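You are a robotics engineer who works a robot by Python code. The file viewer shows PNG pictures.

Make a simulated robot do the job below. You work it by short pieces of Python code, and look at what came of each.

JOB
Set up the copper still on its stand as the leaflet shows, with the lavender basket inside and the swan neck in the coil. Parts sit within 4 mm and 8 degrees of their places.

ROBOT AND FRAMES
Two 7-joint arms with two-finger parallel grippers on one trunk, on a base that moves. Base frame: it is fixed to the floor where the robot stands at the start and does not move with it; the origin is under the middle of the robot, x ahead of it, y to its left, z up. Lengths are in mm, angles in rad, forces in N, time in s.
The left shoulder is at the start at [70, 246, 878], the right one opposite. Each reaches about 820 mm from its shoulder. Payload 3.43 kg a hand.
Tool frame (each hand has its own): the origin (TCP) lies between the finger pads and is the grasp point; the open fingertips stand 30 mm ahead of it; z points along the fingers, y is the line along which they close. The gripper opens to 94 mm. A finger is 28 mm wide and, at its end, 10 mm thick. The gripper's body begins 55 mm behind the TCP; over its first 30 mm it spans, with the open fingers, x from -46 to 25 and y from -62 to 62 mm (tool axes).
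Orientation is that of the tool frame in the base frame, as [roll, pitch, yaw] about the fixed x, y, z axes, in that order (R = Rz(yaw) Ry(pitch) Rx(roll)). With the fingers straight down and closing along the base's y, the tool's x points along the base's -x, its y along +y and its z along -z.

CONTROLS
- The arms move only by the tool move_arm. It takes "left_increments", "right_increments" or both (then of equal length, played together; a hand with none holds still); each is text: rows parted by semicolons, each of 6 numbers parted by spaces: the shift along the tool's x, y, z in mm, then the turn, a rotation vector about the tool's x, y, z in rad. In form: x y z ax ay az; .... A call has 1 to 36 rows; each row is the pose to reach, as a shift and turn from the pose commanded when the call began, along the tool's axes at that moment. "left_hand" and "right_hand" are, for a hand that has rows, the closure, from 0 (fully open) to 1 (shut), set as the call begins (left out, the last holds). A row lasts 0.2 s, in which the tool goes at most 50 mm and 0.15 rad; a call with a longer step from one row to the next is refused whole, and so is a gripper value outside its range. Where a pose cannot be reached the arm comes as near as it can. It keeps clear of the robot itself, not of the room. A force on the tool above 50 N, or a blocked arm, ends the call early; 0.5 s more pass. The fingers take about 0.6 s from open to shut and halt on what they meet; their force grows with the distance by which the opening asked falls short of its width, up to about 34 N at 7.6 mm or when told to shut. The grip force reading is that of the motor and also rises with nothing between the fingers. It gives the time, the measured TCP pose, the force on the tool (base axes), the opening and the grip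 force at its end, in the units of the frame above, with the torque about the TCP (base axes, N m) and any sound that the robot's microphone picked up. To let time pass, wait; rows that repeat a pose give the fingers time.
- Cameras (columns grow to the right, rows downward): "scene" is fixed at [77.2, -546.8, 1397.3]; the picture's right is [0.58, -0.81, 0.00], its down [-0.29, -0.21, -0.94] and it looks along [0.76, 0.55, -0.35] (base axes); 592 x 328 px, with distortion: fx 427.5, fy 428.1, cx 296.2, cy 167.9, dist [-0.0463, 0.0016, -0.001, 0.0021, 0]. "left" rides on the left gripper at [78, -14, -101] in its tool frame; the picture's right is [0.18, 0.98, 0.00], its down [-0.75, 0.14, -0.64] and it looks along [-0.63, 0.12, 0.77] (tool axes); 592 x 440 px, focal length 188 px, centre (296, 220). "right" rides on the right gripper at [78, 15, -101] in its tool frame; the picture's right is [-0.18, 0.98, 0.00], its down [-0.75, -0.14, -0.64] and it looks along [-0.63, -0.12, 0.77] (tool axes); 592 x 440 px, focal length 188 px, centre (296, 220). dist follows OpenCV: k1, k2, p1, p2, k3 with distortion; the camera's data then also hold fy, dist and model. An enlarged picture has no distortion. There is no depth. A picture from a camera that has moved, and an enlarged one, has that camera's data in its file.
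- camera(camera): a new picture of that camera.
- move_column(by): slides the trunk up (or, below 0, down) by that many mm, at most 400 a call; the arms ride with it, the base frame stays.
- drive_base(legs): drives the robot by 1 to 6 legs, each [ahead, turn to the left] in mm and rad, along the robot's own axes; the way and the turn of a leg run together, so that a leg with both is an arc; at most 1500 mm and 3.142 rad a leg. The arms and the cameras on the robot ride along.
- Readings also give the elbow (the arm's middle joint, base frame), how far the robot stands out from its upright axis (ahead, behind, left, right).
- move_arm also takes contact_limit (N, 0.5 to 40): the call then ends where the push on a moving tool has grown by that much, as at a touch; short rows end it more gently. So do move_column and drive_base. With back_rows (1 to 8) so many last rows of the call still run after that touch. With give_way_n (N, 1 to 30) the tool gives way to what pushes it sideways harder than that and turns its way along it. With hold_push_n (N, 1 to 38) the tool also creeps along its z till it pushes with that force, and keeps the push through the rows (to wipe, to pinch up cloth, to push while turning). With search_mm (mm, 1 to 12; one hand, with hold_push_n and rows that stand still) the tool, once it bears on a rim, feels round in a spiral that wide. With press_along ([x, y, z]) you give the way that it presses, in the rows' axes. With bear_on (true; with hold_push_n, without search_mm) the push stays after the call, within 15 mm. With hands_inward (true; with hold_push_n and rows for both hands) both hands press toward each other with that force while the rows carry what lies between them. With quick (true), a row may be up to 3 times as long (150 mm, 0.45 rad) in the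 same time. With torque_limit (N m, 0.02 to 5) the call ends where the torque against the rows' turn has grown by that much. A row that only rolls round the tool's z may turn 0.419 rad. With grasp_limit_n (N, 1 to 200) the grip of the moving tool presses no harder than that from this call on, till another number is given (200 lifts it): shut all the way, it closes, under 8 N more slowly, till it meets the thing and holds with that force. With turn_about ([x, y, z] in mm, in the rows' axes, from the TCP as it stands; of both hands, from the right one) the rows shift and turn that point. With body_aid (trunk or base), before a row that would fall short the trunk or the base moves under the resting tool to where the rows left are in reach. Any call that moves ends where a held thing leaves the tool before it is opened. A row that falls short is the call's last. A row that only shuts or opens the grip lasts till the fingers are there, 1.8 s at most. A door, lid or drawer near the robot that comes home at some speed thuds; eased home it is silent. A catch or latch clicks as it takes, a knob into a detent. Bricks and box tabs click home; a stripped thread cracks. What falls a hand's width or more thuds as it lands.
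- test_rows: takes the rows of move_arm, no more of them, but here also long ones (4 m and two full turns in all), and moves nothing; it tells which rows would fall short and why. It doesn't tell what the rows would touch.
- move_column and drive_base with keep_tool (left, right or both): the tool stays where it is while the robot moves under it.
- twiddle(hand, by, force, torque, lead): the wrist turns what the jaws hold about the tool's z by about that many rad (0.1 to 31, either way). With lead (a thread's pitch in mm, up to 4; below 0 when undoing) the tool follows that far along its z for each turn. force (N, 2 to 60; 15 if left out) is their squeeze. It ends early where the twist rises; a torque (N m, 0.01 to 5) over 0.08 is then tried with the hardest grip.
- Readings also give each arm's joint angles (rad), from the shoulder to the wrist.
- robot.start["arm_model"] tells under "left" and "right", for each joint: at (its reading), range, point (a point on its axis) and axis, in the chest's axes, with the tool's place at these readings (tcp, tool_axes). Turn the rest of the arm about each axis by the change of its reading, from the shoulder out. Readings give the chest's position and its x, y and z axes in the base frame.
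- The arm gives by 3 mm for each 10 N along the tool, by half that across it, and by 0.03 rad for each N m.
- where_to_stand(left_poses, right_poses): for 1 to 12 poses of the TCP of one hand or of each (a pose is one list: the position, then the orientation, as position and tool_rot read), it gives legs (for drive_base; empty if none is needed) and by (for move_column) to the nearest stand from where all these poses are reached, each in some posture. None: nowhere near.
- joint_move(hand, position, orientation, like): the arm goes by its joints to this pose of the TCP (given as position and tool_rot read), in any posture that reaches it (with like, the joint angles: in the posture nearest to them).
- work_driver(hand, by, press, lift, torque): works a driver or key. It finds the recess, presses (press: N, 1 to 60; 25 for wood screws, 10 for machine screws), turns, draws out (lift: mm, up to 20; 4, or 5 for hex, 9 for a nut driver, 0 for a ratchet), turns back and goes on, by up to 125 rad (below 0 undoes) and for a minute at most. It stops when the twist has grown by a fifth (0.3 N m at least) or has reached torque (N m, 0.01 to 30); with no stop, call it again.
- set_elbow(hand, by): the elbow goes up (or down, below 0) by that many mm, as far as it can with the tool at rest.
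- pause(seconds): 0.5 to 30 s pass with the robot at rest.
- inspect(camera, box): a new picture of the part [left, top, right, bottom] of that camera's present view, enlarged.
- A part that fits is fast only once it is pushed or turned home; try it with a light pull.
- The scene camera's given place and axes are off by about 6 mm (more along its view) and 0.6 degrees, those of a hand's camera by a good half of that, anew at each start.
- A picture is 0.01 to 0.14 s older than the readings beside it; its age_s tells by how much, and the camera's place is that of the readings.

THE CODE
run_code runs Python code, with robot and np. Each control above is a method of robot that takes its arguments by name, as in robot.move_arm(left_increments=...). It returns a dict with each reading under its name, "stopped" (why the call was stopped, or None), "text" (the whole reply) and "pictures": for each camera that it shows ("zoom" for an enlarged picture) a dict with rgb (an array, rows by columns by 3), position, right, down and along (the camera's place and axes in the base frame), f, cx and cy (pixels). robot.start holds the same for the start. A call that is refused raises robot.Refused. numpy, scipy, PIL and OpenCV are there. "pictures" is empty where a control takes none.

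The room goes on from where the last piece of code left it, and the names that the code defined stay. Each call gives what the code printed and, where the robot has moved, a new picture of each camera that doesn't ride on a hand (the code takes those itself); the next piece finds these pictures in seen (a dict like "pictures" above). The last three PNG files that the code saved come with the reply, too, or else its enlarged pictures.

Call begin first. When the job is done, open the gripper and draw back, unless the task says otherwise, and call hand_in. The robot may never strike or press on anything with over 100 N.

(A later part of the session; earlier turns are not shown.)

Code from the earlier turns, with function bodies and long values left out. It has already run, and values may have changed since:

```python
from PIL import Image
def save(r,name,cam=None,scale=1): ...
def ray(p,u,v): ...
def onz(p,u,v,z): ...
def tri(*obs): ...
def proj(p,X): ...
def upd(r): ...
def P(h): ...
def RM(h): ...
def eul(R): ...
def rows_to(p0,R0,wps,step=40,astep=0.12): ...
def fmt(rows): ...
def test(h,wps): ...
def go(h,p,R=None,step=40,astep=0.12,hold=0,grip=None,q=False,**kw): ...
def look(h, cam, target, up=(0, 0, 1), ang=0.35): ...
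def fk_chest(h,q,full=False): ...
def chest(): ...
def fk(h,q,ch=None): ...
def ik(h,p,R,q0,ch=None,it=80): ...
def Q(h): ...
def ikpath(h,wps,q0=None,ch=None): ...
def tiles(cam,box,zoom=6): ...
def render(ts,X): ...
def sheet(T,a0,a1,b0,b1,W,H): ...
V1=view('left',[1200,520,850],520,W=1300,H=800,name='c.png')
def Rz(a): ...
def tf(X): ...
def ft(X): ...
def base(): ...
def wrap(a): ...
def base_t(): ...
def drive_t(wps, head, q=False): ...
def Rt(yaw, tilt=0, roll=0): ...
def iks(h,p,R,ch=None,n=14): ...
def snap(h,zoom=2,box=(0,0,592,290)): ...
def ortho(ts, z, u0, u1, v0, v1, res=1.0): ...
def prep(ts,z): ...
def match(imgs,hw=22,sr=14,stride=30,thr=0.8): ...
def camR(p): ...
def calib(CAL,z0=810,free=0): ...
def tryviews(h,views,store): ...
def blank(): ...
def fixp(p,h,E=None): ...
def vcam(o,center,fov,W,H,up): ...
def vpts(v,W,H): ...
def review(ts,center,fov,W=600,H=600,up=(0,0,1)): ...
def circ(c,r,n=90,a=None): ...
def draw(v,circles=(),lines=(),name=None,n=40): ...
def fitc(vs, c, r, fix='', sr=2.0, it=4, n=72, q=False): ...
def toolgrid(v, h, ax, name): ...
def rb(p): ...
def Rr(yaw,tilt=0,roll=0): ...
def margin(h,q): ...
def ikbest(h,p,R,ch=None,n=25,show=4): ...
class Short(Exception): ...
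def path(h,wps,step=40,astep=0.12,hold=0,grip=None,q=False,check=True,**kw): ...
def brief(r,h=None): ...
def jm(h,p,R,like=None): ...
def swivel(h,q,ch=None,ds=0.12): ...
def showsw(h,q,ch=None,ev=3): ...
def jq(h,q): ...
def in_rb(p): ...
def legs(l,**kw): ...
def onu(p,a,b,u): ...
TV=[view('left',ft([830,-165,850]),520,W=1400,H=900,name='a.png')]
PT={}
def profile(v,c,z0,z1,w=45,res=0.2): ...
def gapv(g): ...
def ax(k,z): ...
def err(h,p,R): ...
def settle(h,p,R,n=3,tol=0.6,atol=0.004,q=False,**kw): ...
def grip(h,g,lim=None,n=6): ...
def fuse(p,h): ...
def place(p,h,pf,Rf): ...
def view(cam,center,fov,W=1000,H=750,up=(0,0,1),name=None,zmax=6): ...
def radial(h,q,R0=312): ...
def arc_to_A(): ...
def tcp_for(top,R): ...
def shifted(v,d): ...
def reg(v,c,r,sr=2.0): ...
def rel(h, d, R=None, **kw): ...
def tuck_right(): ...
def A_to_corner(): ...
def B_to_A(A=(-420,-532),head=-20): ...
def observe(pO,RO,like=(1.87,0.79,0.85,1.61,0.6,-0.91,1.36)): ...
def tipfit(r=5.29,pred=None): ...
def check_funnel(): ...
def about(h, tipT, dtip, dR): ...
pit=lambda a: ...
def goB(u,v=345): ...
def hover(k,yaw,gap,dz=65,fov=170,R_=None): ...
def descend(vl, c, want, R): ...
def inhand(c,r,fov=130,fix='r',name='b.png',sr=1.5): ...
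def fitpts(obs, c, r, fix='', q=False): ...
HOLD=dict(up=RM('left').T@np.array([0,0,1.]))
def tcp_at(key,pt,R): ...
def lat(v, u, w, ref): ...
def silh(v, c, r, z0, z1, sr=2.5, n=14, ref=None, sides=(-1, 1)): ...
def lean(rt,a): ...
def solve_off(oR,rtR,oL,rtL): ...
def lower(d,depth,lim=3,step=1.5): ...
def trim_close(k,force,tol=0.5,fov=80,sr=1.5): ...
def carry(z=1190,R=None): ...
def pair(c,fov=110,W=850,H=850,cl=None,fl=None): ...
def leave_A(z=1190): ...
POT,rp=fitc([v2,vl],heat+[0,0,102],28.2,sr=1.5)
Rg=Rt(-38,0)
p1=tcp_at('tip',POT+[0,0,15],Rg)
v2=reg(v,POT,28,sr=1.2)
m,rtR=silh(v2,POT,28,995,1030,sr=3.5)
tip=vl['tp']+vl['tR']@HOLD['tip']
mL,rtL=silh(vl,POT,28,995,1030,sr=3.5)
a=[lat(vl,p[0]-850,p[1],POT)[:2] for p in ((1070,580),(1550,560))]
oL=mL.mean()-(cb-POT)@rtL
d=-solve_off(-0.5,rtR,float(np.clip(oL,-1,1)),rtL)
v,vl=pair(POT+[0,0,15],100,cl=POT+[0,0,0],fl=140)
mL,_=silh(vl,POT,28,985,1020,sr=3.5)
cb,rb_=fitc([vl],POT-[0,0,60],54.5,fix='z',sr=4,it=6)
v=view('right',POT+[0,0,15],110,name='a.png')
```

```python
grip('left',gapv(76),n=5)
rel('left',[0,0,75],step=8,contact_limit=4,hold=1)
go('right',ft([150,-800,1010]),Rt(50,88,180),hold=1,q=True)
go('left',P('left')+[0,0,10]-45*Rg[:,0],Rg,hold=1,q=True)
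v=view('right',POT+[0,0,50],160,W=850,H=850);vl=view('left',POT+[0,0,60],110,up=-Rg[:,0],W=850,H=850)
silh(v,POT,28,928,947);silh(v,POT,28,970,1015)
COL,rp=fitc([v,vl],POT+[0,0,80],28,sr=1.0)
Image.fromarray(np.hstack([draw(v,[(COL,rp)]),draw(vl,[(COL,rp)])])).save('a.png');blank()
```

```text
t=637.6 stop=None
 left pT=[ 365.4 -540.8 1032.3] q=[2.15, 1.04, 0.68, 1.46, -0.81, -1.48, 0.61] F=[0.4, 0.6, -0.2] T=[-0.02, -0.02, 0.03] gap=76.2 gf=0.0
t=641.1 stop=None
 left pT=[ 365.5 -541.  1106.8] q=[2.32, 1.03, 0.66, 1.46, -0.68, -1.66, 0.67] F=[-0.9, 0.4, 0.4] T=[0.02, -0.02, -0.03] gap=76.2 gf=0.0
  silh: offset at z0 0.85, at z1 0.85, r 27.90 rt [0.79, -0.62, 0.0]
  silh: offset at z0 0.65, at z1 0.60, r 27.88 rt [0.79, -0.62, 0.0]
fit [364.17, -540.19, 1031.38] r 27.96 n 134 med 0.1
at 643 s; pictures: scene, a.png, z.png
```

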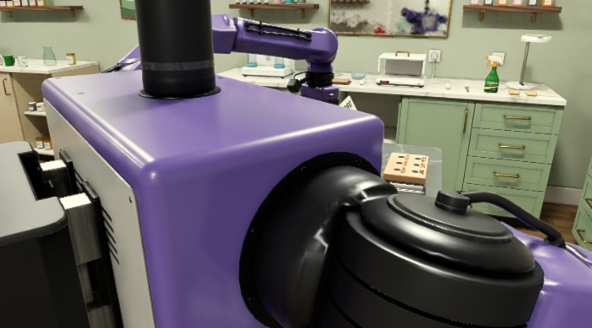

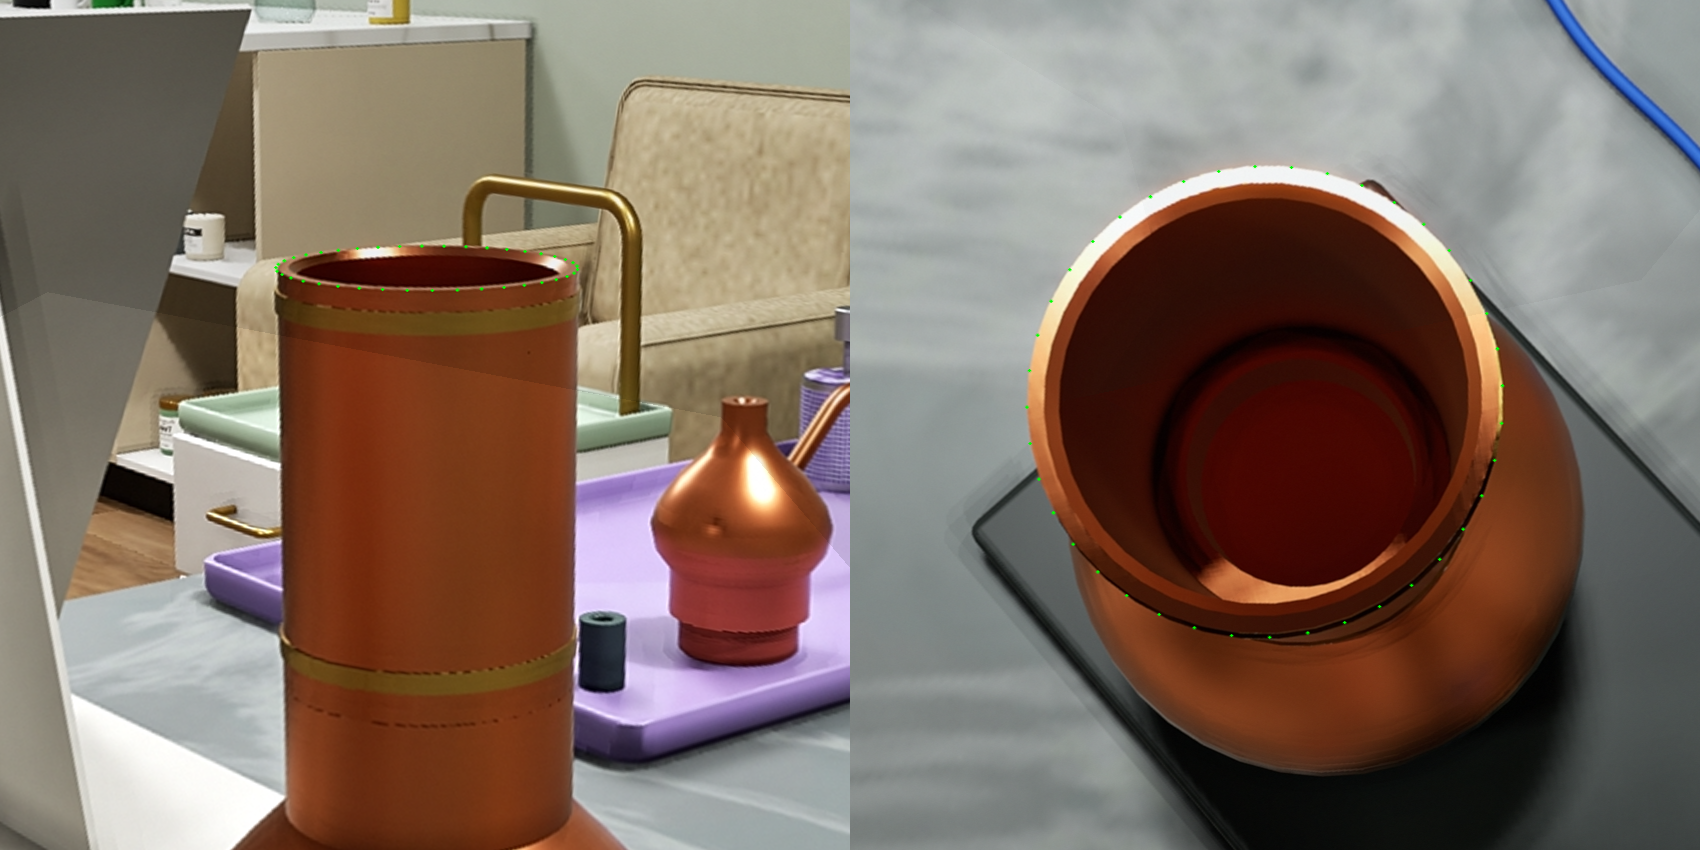

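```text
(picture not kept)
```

```python
leave_A();goB(760)
Rg,c,vl=hover('basket',-90,40,dz=60,fov=110)
Image.fromarray(np.hstack([profile(TV[1],PT['basket'][0],790,910,35,.2),profile(V1 if False else TV[2],PT['basket'][0],790,910,35,.2)])).save('b.png');blank()
```

```text
t=650.4 stop=None
 right pT=[-151.4 -859.  1024.9] q=[2.79, -0.17, 0.55, 2.35, -0.05, -0.71, 1.54] F=[-0.4, -0.1, 0.7] T=[-0.02, 0.01, 0.0] gap=94.0 gf=0.2
radial (565, 592, 560) (486, 289, 487) chest 1250.4 left z 1189.2 elbow [ 199.6  422.1 1444.8]
legs [[0.0, -0.99], [-395.46, 0.0], [0.0, 0.03]] -> base_t [-312.007, -197.479, -1.568] stop None
base_t [-226.6  224.4] -135.0 rad 319.0 stop None []
base_t [ -1.6 317.8] -179.5 rad 318.0 stop None []
legs [[0.0, 0.03], [-762.09, 0.0], [0.0, 1.54]] -> base_t [760.555, 343.11, -1.571] stop None
t=674.3 stop=None
 left pT=[998.3 -77.7 953.7] q=[2.15, 0.83, 0.57, 2.09, -1.18, -1.08, 1.31] F=[0.7, 0.1, -0.4] T=[0.01, 0.0, -0.01] gap=40.0 gf=0.0
fit [999.39, -81.31, 894.85] r 7.96 n 70 med 0.16
fit [999.66, -83.05, 891.43] r 7.96 n 66 med 0.08
in tool [-3.5  0.8 58.8]
at 674 s; pictures: scene, a.png, b.png, z.png
```

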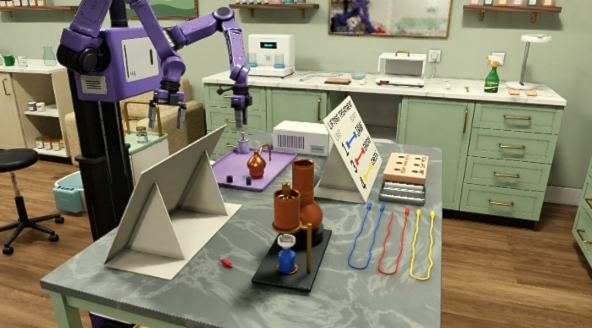

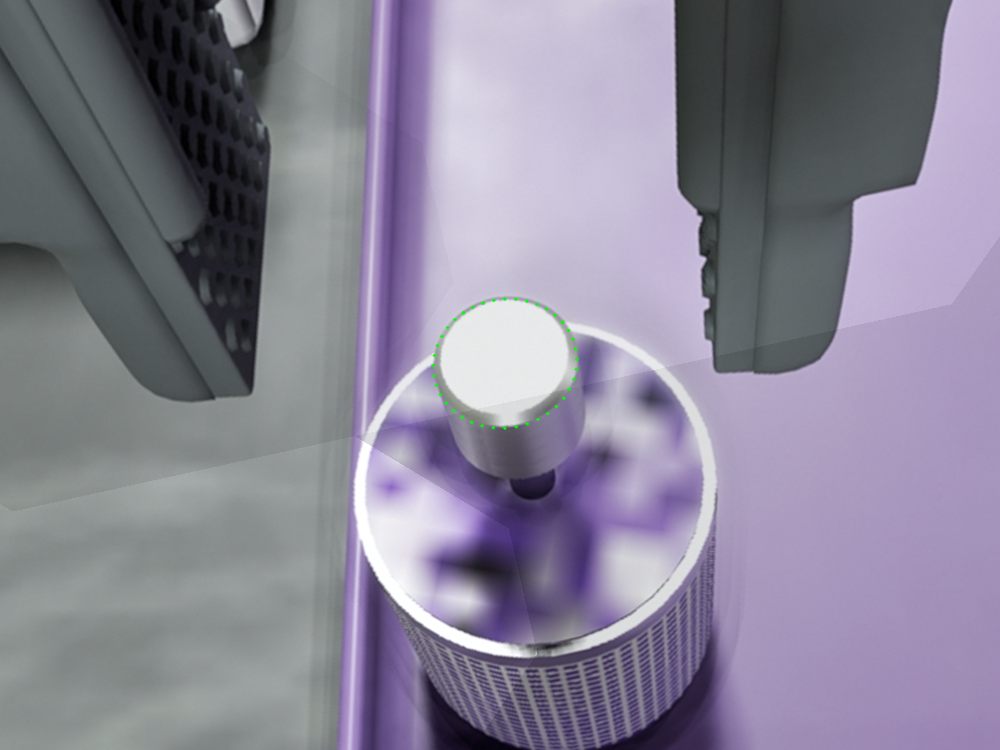

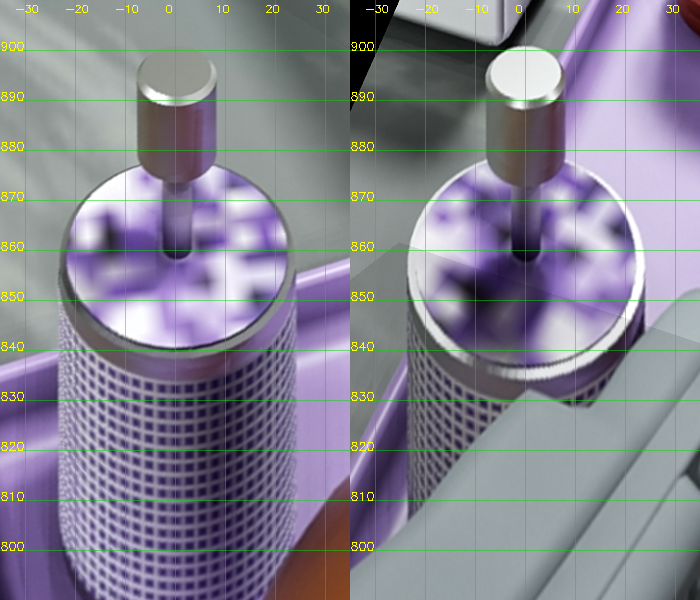

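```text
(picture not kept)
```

```python
cb,rbk=fitc([vl]+TV[1:],ax('basket',860),23.3,sr=2)
cb,_=fitc([vl],cb,rbk,fix='zr',sr=1.5)
c=np.array([0.5*(c[0]+cb[0]),0.5*(c[1]+cb[1]),895.3])
descend(vl,c,[0,0,16],Rg)
vl=view('left',c-[0,0,15],90,up=-RM('left')[:,0]);cb2,_=fitc([vl],cb,rbk,fix='r',sr=1.5);t=vl['tR'].T@(cb2-vl['tp']);print(t);draw(vl,[(cb2,rbk),(cb2+[0,0,35],8)],name='a.png',n=60)
if abs(t[1])>0.8: rel('left',RM('left')@np.array([0,t[1],0]),hold=2)
grip('left',1.0,28,n=8)
r_=rel('left',[0,0,40],step=5,contact_limit=6,hold=3)
pr=P('left')+RM('left')@(t*[1,0,1])
vl=view('left',pr+[0,0,20],90,up=-RM('left')[:,0]);cb2,_=fitc([vl],pr,rbk,fix='r',sr=1.5);t=vl['tR'].T@(cb2-vl['tp']);print(t);draw(vl,[(cb2,rbk)],name='b.png',n=60);blank()
```

```text
fit [999.85, -79.93, 859.55] r 23.44 n 169 med 0.2
fit [999.35, -81.57, 859.55] r 23.44 n 65 med 0.12
t=676.8 stop=None
 left pT=[1000.1  -83.1  912.2] q=[2.03, 0.78, 0.56, 2.01, -1.26, -0.98, 1.31] F=[-0.5, -0.4, 0.4] T=[0.05, -0.01, -0.03] gap=40.0 gf=0.1
fit [999.76, -81.53, 860.76] r 23.44 n 60 med 0.05
[ 1.9  0.1 51.8]
t=679.4 stop=None
 left pT=[1000.5  -83.3  912.3] q=[2.04, 0.78, 0.56, 2.01, -1.26, -0.98, 1.3] F=[0.8, -0.2, 0.1] T=[0.01, -0.02, 0.03] gap=14.8 gf=24.2
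t=681.8 stop=None
 left pT=[1000.1  -83.8  951.6] q=[2.15, 0.82, 0.56, 2.07, -1.16, -1.07, 1.29] F=[0.4, -0.8, -0.7] T=[0.02, 0.03, -0.01] gap=14.8 gf=23.1
fit [999.64, -82.08, 900.76] r 23.44 n 49 med 0.03
[ 2.1 -0.2 51.4]
at 682 s; pictures: scene, a.png, b.png, z.png
```

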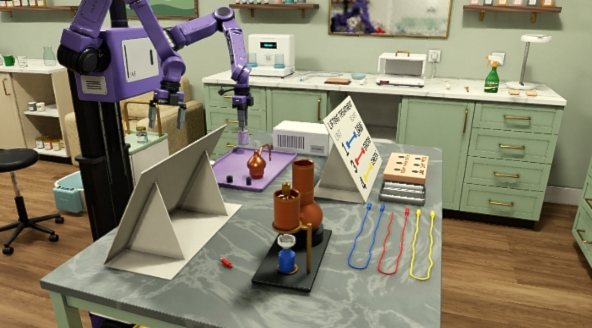

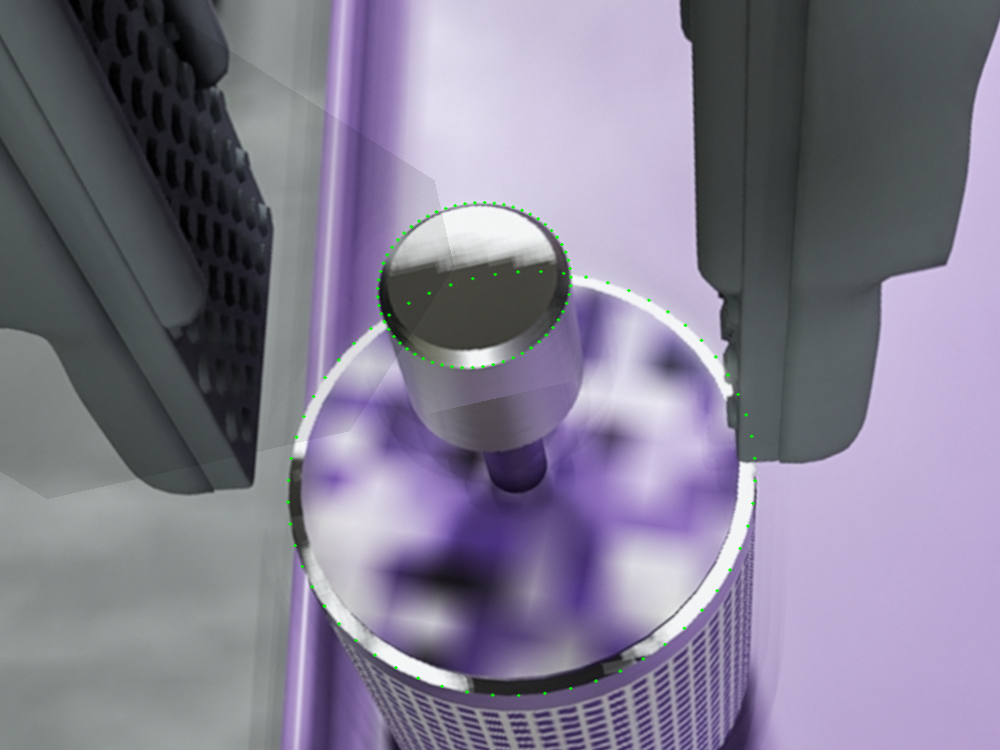

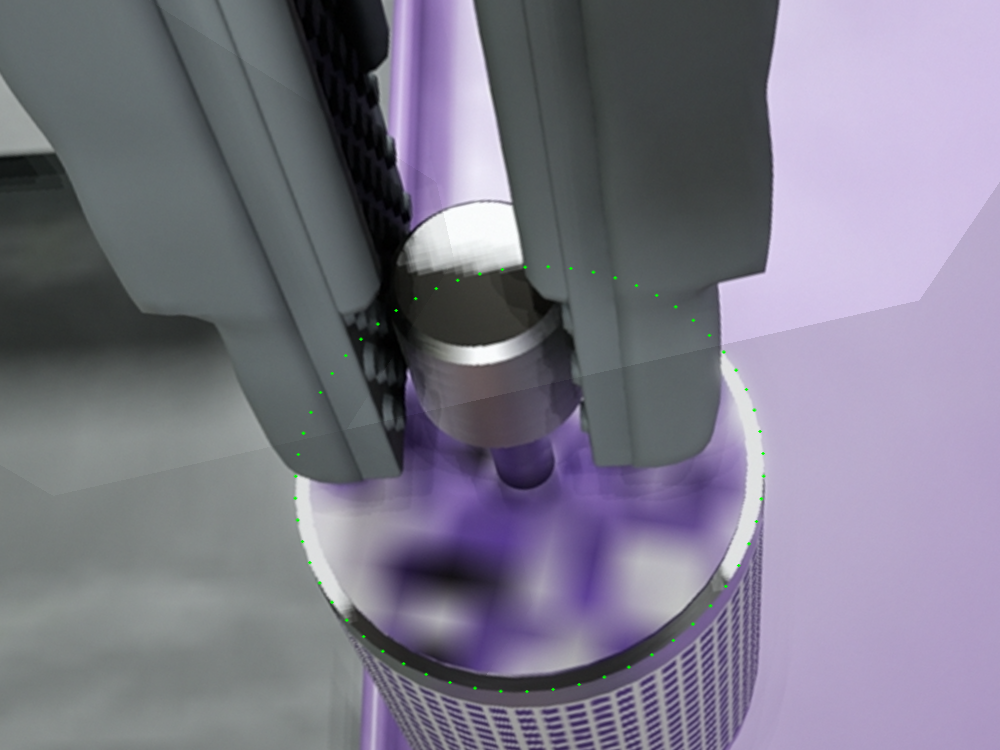

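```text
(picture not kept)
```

```python
HOLD.clear();HOLD['top']=t.copy();HOLD['tip']=t+[0,0,56.3]
carry();B_to_A((-328,-595),-35)
observe(ft([150,-800,1020]),Rt(50,92,180))
Rg=Rt(-38,0)
p1=tcp_at('tip',COL+[0,0,12],Rg)
path('left',[(np.array([p1[0],p1[1],1190]),Rg),(p1,Rg)],step=25,hold=2)
def chk_basket():
    v,vl=pair(COL+[0,0,30],130,cl=COL+[0,0,20],fl=120)
    z=(P('left')+RM('left')@HOLD['tip'])[2]
    mp,rtR=silh(v,COL,28,975,1015);m,rtR=silh(v,COL,23.3,z+5,z+50,sr=3.5)
    mq,rtL=silh(vl,COL,28,985,1020,sr=3);mL,rtL=silh(vl,COL,23.3,z+5,z+45,sr=3.5)
    c,_=fitc([vl],COL,28,fix='zr',sr=1.2);tip=vl['tp']+vl['tR']@HOLD['tip'];print('tip-col by left',(tip-c)@rtL,(tip-c)@rtR);blank()
    return mp,m,rtR,mq,mL,rtL
mp,m,rtR,mq,mL,rtL=chk_basket()
```

```text
radial (565, 591, 559) (484, 285, 486) chest 1250.8 left z 1190.4 elbow [ 195.3  417.7 1450.2]
legs [[0.0, -1.53], [761.07, 0.0], [0.0, -0.04]] -> base_t [12.347, 317.365, 3.132] stop None
base_t [-229.3  223.7] -134.5 rad 320.0 stop None []
base_t [-318.9 -194.8] -90.0 rad 374.0 stop None []
legs [[0.0, -0.02], [400.31, 0.0], [0.0, 0.98]] -> base_t [-331.869, -603.835, -0.619] stop None
t=708.4 stop=None
 right pT=[  70.5 -798.8 1051.3] q=[1.72, 0.48, 0.96, 1.71, 0.59, -0.73, 1.18] F=[-0.3, 0.1, 0.1] T=[0.01, -0.01, -0.02] gap=94.0 gf=0.0
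t=709.8 stop=None
 right pT=[ 149.5 -802.1 1019.5] q=[1.26, 0.4, 1.29, 1.42, 0.78, -0.68, 0.81] F=[-0.8, 0.9, 0.8] T=[-0.01, -0.01, 0.0] gap=94.0 gf=0.1
t=713.5 stop=None
 left pT=[ 368.4 -542.  1149.6] q=[2.42, 1.02, 0.62, 1.41, -0.58, -1.77, 0.67] F=[0.3, 0.0, -0.1] T=[-0.01, 0.02, 0.01] gap=14.8 gf=23.2
  silh: offset at z0 -0.10, at z1 0.00, r 27.90 rt [0.79, -0.62, 0.0]
  silh: offset at z0 0.49, at z1 0.42, r 22.22 rt [0.79, -0.62, 0.0]
  silh: offset at z0 0.78, at z1 0.30, r 26.72 rt [-0.46, -0.89, 0.0]
  silh: offset at z0 -0.91, at z1 -1.05, r 22.83 rt [-0.46, -0.89, 0.0]
fit [363.23, -538.78, 1031.38] r 28.0 n 52 med 0.06
tip-col by left 0.04366743437328796 3.250439939329168
at 714 s; pictures: scene, a.png, z.png
```

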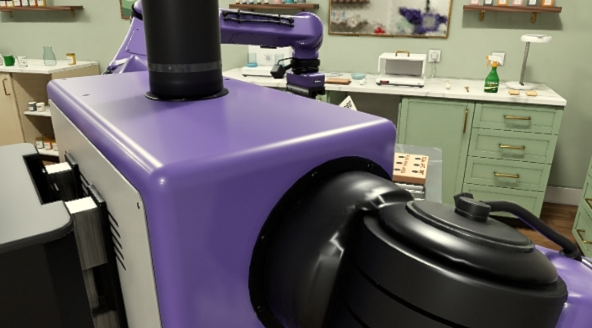

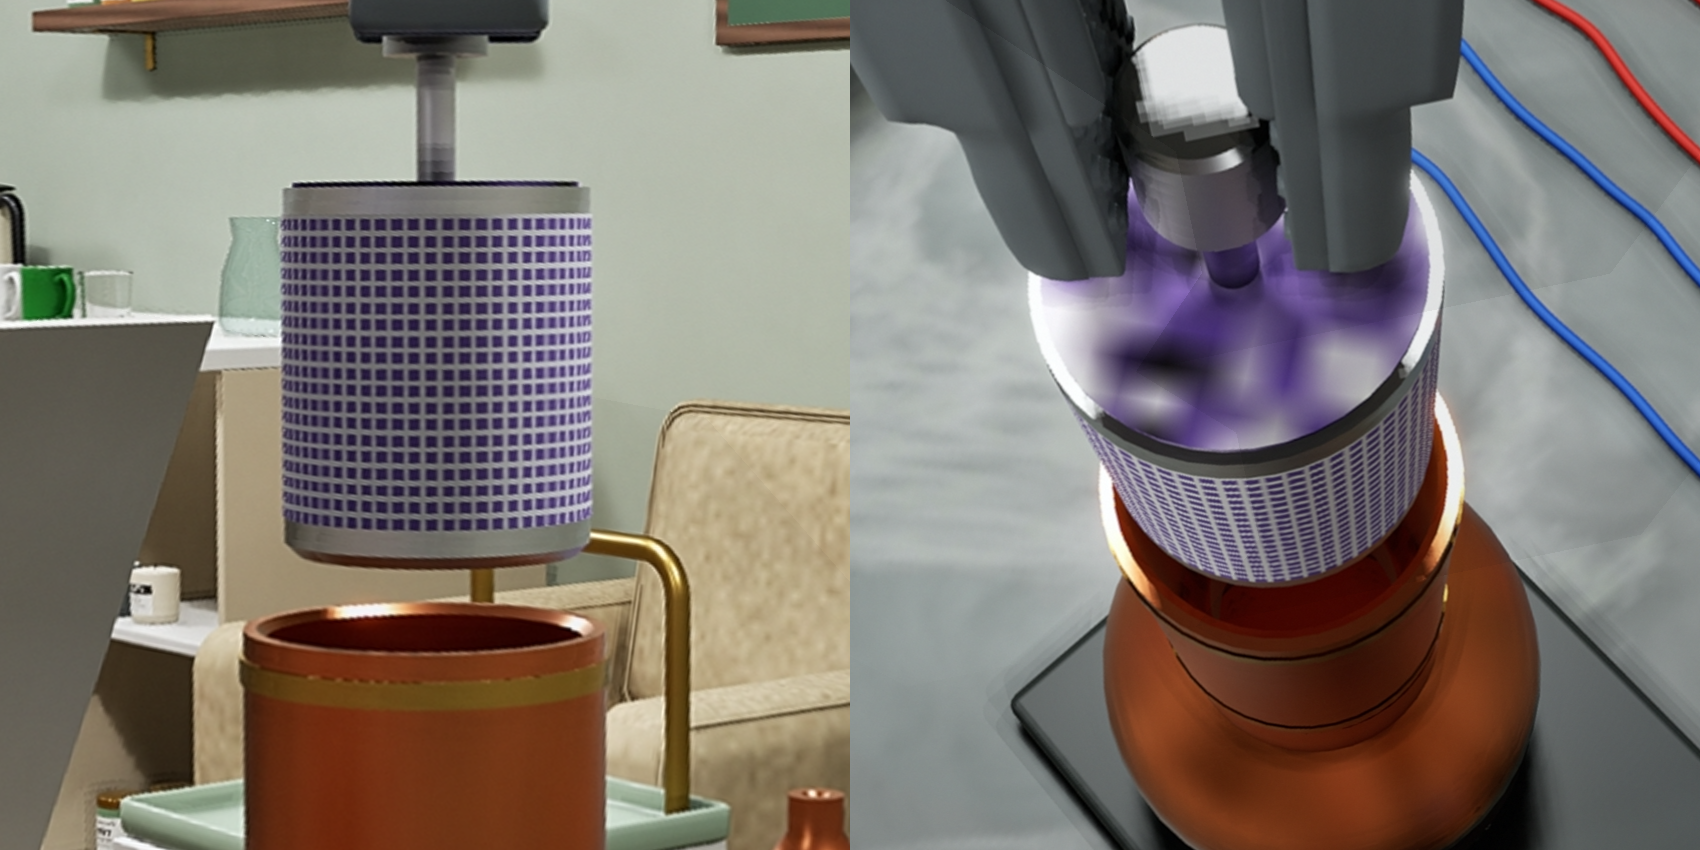

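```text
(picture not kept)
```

```python
r=rel('left',-solve_off(1.9,rtR,0.0,rtL)+[0,0,-7],step=3,contact_limit=3,hold=2)
mp,m,rtR,mq,mL,rtL=chk_basket()
```

```text
t=714.7 stop=None
 left pT=[ 366.2 -540.8 1144.3] q=[2.42, 1.03, 0.63, 1.43, -0.6, -1.77, 0.68] F=[0.6, 0.4, -0.9] T=[0.0, 0.0, -0.01] gap=14.8 gf=23.7
  silh: offset at z0 -0.55, at z1 -0.55, r 27.85 rt [0.78, -0.62, 0.0]
  silh: offset at z0 -2.38, at z1 -2.38, r 22.18 rt [0.78, -0.62, 0.0]
  silh: offset at z0 -0.42, at z1 -0.18, r 25.49 rt [-0.46, -0.89, 0.0]
  silh: offset at z0 -0.49, at z1 -0.77, r 23.63 rt [-0.46, -0.89, 0.0]
fit [362.88, -539.22, 1031.38] r 28.0 n 56 med 0.05
tip-col by left -0.08623449969348831 0.9247426867130017
at 715 s; pictures: scene, a.png, z.png
```

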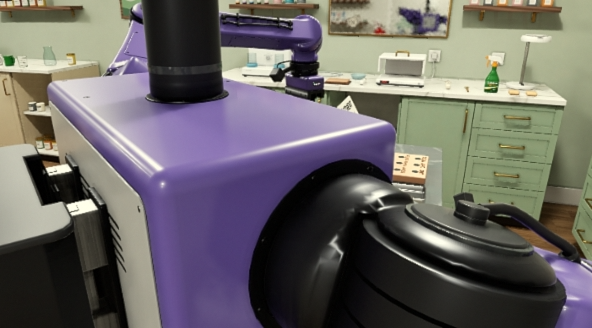

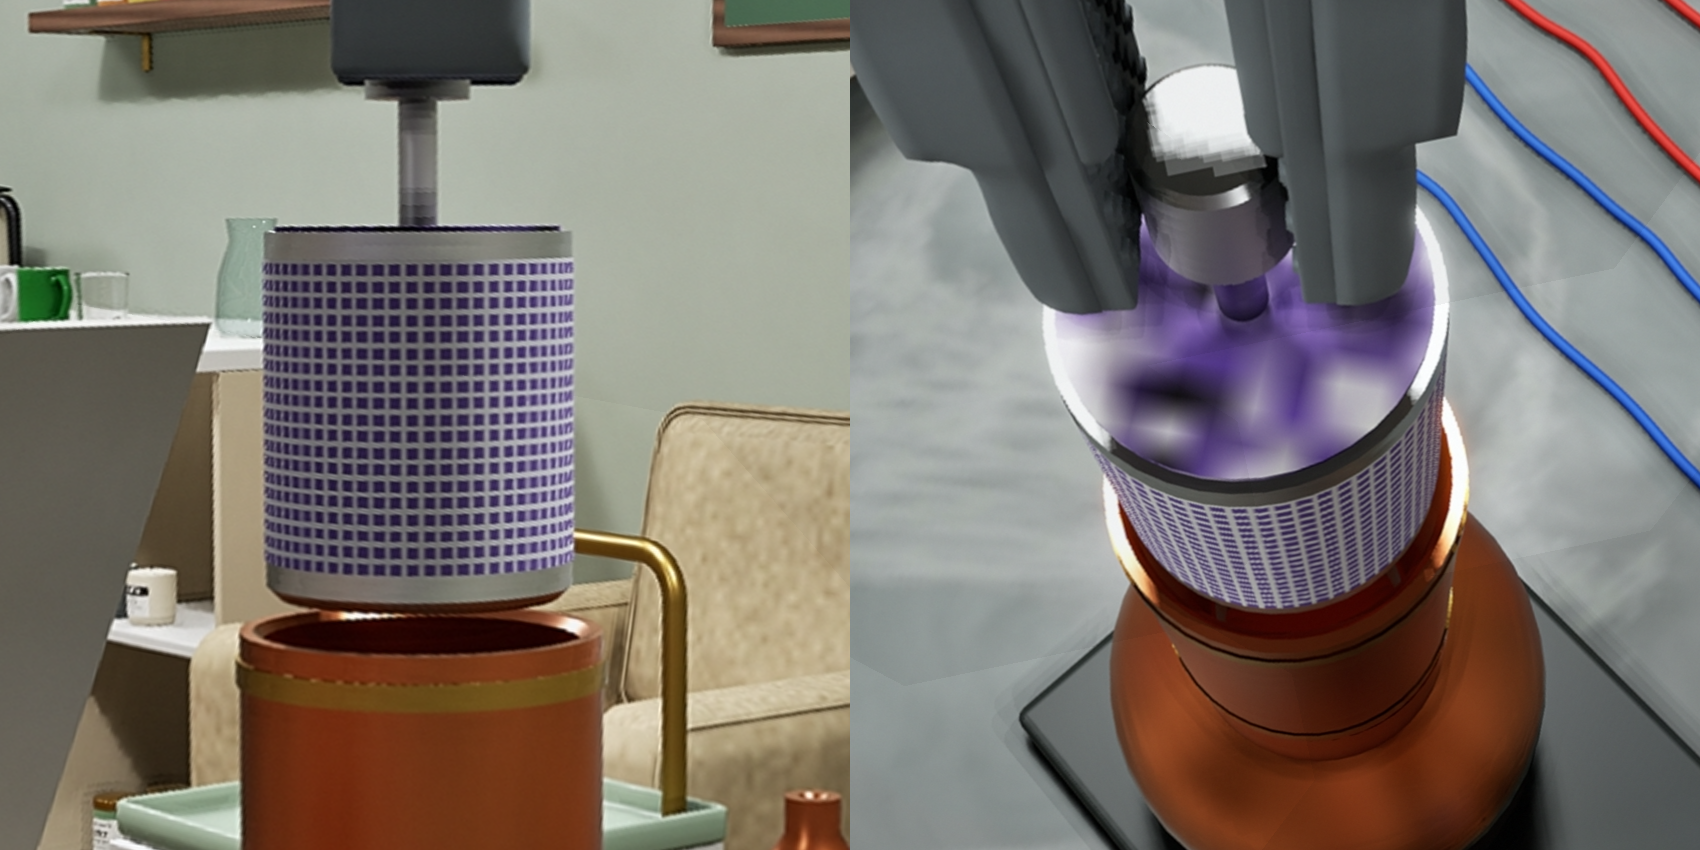

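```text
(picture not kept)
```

```python
r=rel('left',[0,0,-45]+0.2*rtR,step=2.5,contact_limit=2.5,hold=2)
v,vl=pair(COL+[0,0,15],100,cl=COL+[0,0,10],fl=100);blank()
```

```text
t=719.1 stop=None
 left pT=[ 366.6 -540.5 1099.3] q=[2.34, 1.05, 0.61, 1.45, -0.68, -1.64, 0.63] F=[-0.2, -0.6, 0.3] T=[0.02, -0.01, 0.0] gap=14.8 gf=23.3
at 719 s; pictures: scene, a.png, z.png
```

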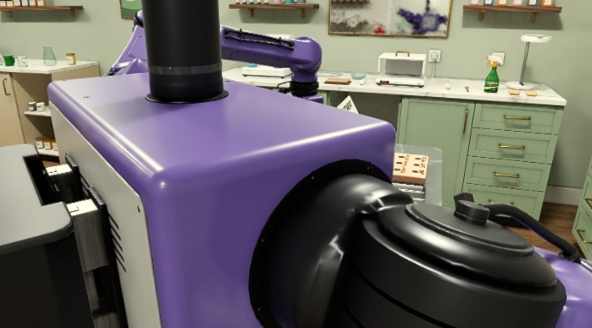

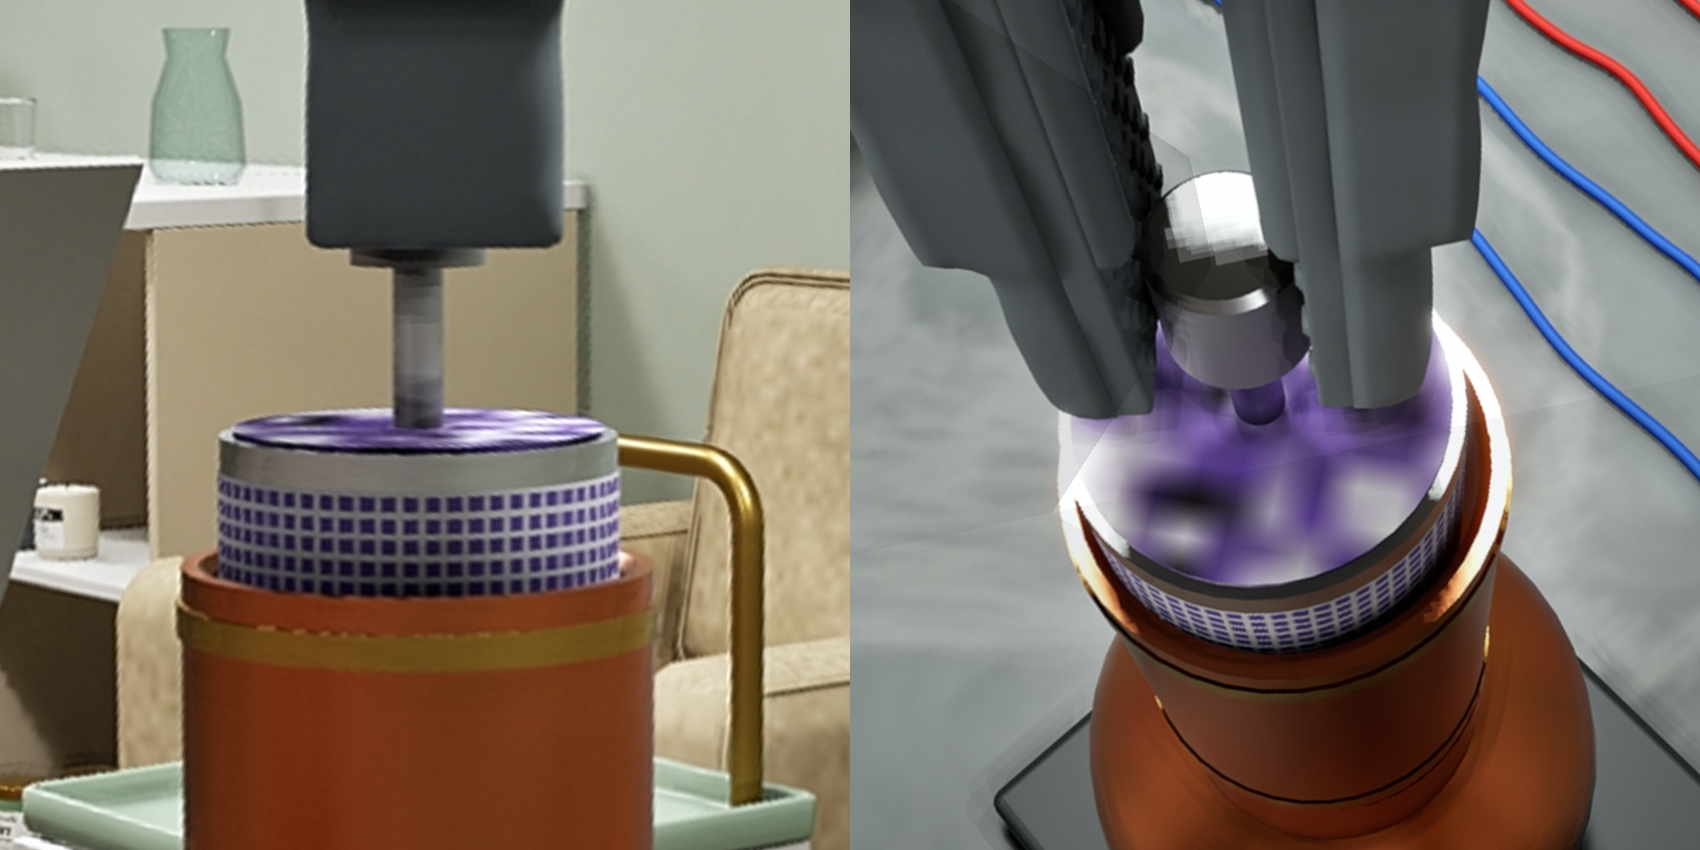

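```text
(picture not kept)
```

```python
lower(np.zeros(3),42,lim=2.5,step=1.5)
print('bottom z',(P('left')+RM('left')@HOLD['tip'])[2],'fingertips',P('left')[2]-30)
v,vl=pair(COL+[0,0,10],90,cl=COL+[0,0,0],fl=100);blank()
```

```text
t=725.1 stop=stopped in row 28 (left hand): the force on the tool changed by as much as was asked; the commanded pose now lies on the row's line, as far along as the tool got
 left pT=[ 366.1 -539.6 1061.5] q=[2.26, 1.06, 0.63, 1.46, -0.75, -1.55, 0.61] F=[0.2, -0.2, 0.2] T=[0.05, 0.04, 0.01] gap=14.8 gf=23.5
  # stopped in row 28 (left hand): the force on the tool changed by as much as was asked; the commanded pose now lies on the row's line, as far along as the tool got
moved [ -0.6   0.8 -37.8]
t=726.0 stop=None
 left pT=[ 366.  -539.7 1061.5] q=[2.26, 1.06, 0.63, 1.46, -0.75, -1.55, 0.61] F=[-0.5, -0.4, 0.6] T=[0.04, 0.03, -0.04] gap=14.8 gf=23.9
bottom z 953.7877395641021 fingertips 1031.5
at 726 s; pictures: scene, a.png, z.png
```

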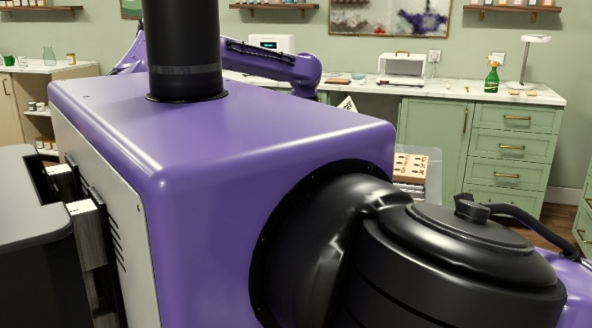

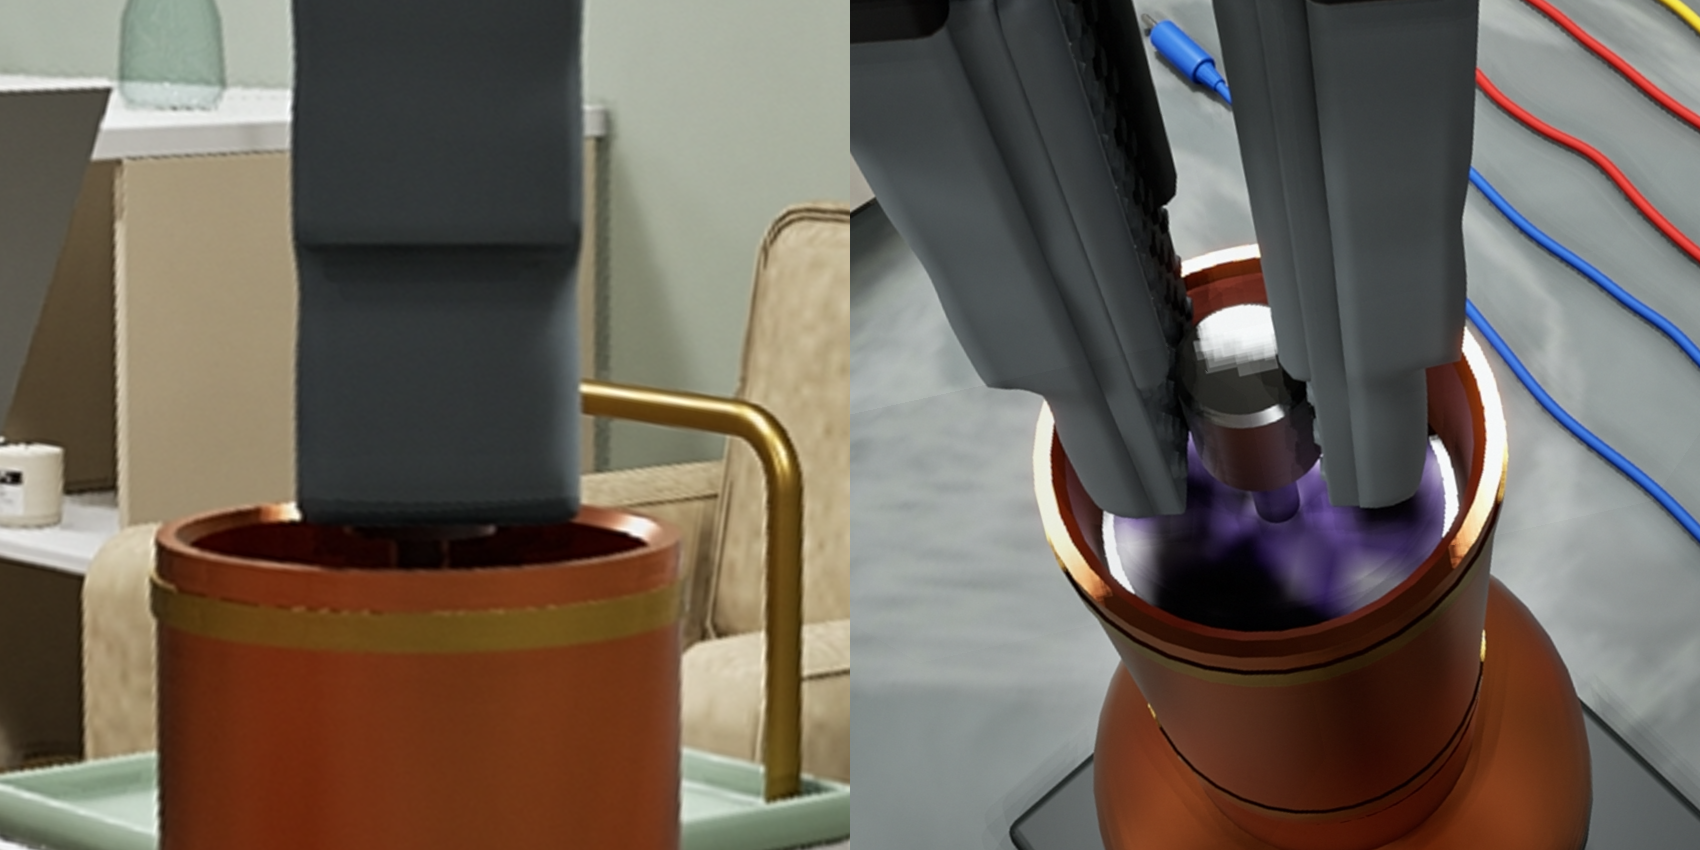

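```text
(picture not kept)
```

```python
grip('left',gapv(24),n=5)
rel('left',[0,0,60],step=6,contact_limit=3,hold=1)
v,vl=pair(COL+[0,0,0],110,cl=COL+[0,0,0],fl=100)
c,_=fitc([v,vl],COL,28,fix='r',sr=1.0);COL=0.5*(COL+c)
cb,_=fitc([vl],COL-[0,0,21],23.44,fix='r',sr=1.2)
print([np.round(lat(v,*p,COL)[:2],2).tolist() for p in ((425,315),)]);blank()
```

```text
t=727.4 stop=None
 left pT=[ 366.2 -539.7 1061.3] q=[2.26, 1.06, 0.63, 1.46, -0.75, -1.55, 0.61] F=[-0.6, 0.0, 0.1] T=[-0.02, 0.03, 0.0] gap=24.0 gf=0.1
t=730.2 stop=None
 left pT=[ 365.2 -540.  1123. ] q=[2.39, 1.04, 0.61, 1.45, -0.64, -1.7, 0.65] F=[0.6, -0.5, 0.3] T=[-0.01, -0.02, -0.01] gap=24.0 gf=0.0
fit [364.21, -539.16, 1031.61] r 28.0 n 84 med 0.05
fit [364.4, -539.0, 1012.67] r 23.44 n 42 med 0.11
[[0.3, 1045.65]]
at 730 s; pictures: scene, a.png, z.png
```

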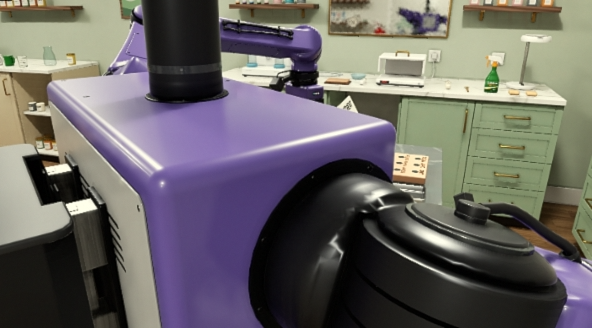

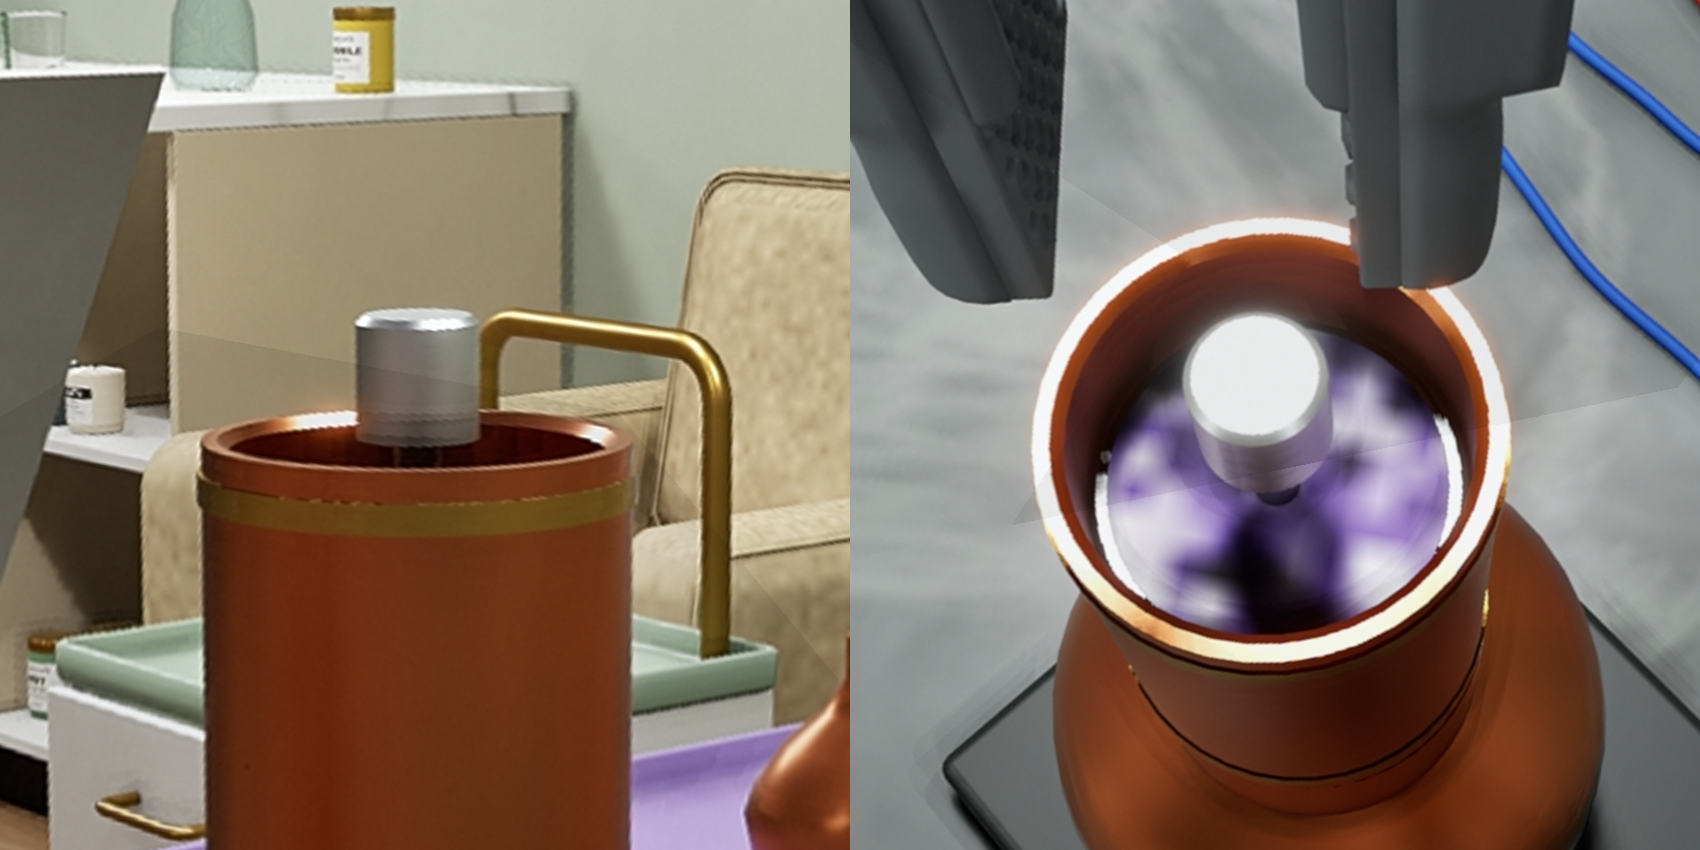

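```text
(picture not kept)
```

```python
leave_A();goB(540)
Rg=Rt(-90,0)
go('left',ft([820,-120,1000]),Rt(-90,15),hold=2,q=True)
hv=[view('left',ft([820,-240,860]),260,W=1300,H=850,name='a.png')]
Lx=fixp(save(robot.camera(camera='left'),'c.png',scale=2),'left')
go('left',ft([860,-100,900]),Rt(-100,35),hold=2,q=True)
hv.append(view('left',ft([820,-240,860]),260,W=1300,H=850,name='b.png'))
```

```text
t=737.0 stop=None
 right pT=[-156.9 -867.  1022.1] q=[2.79, -0.18, 0.56, 2.35, -0.03, -0.7, 1.53] F=[0.7, 0.0, 0.5] T=[-0.01, 0.01, -0.03] gap=94.0 gf=0.0
radial (564, 589, 558) (485, 286, 487) chest 1249.7 left z 1188.7 elbow [ 201.2  418.7 1449.3]
legs [[0.0, -1.0], [-404.23, 0.0], [0.0, 0.04]] -> base_t [-313.566, -195.494, -1.573] stop None
base_t [-224.2  221.8] -134.8 rad 315.0 stop None []
base_t [  3.1 309.5] 179.6 rad 310.0 stop None []
legs [[0.0, 0.07], [-538.02, 0.0], [0.0, 1.5]] -> base_t [538.577, 346.264, -1.566] stop None
at 761 s; pictures: scene, a.png, c.png, b.png
```

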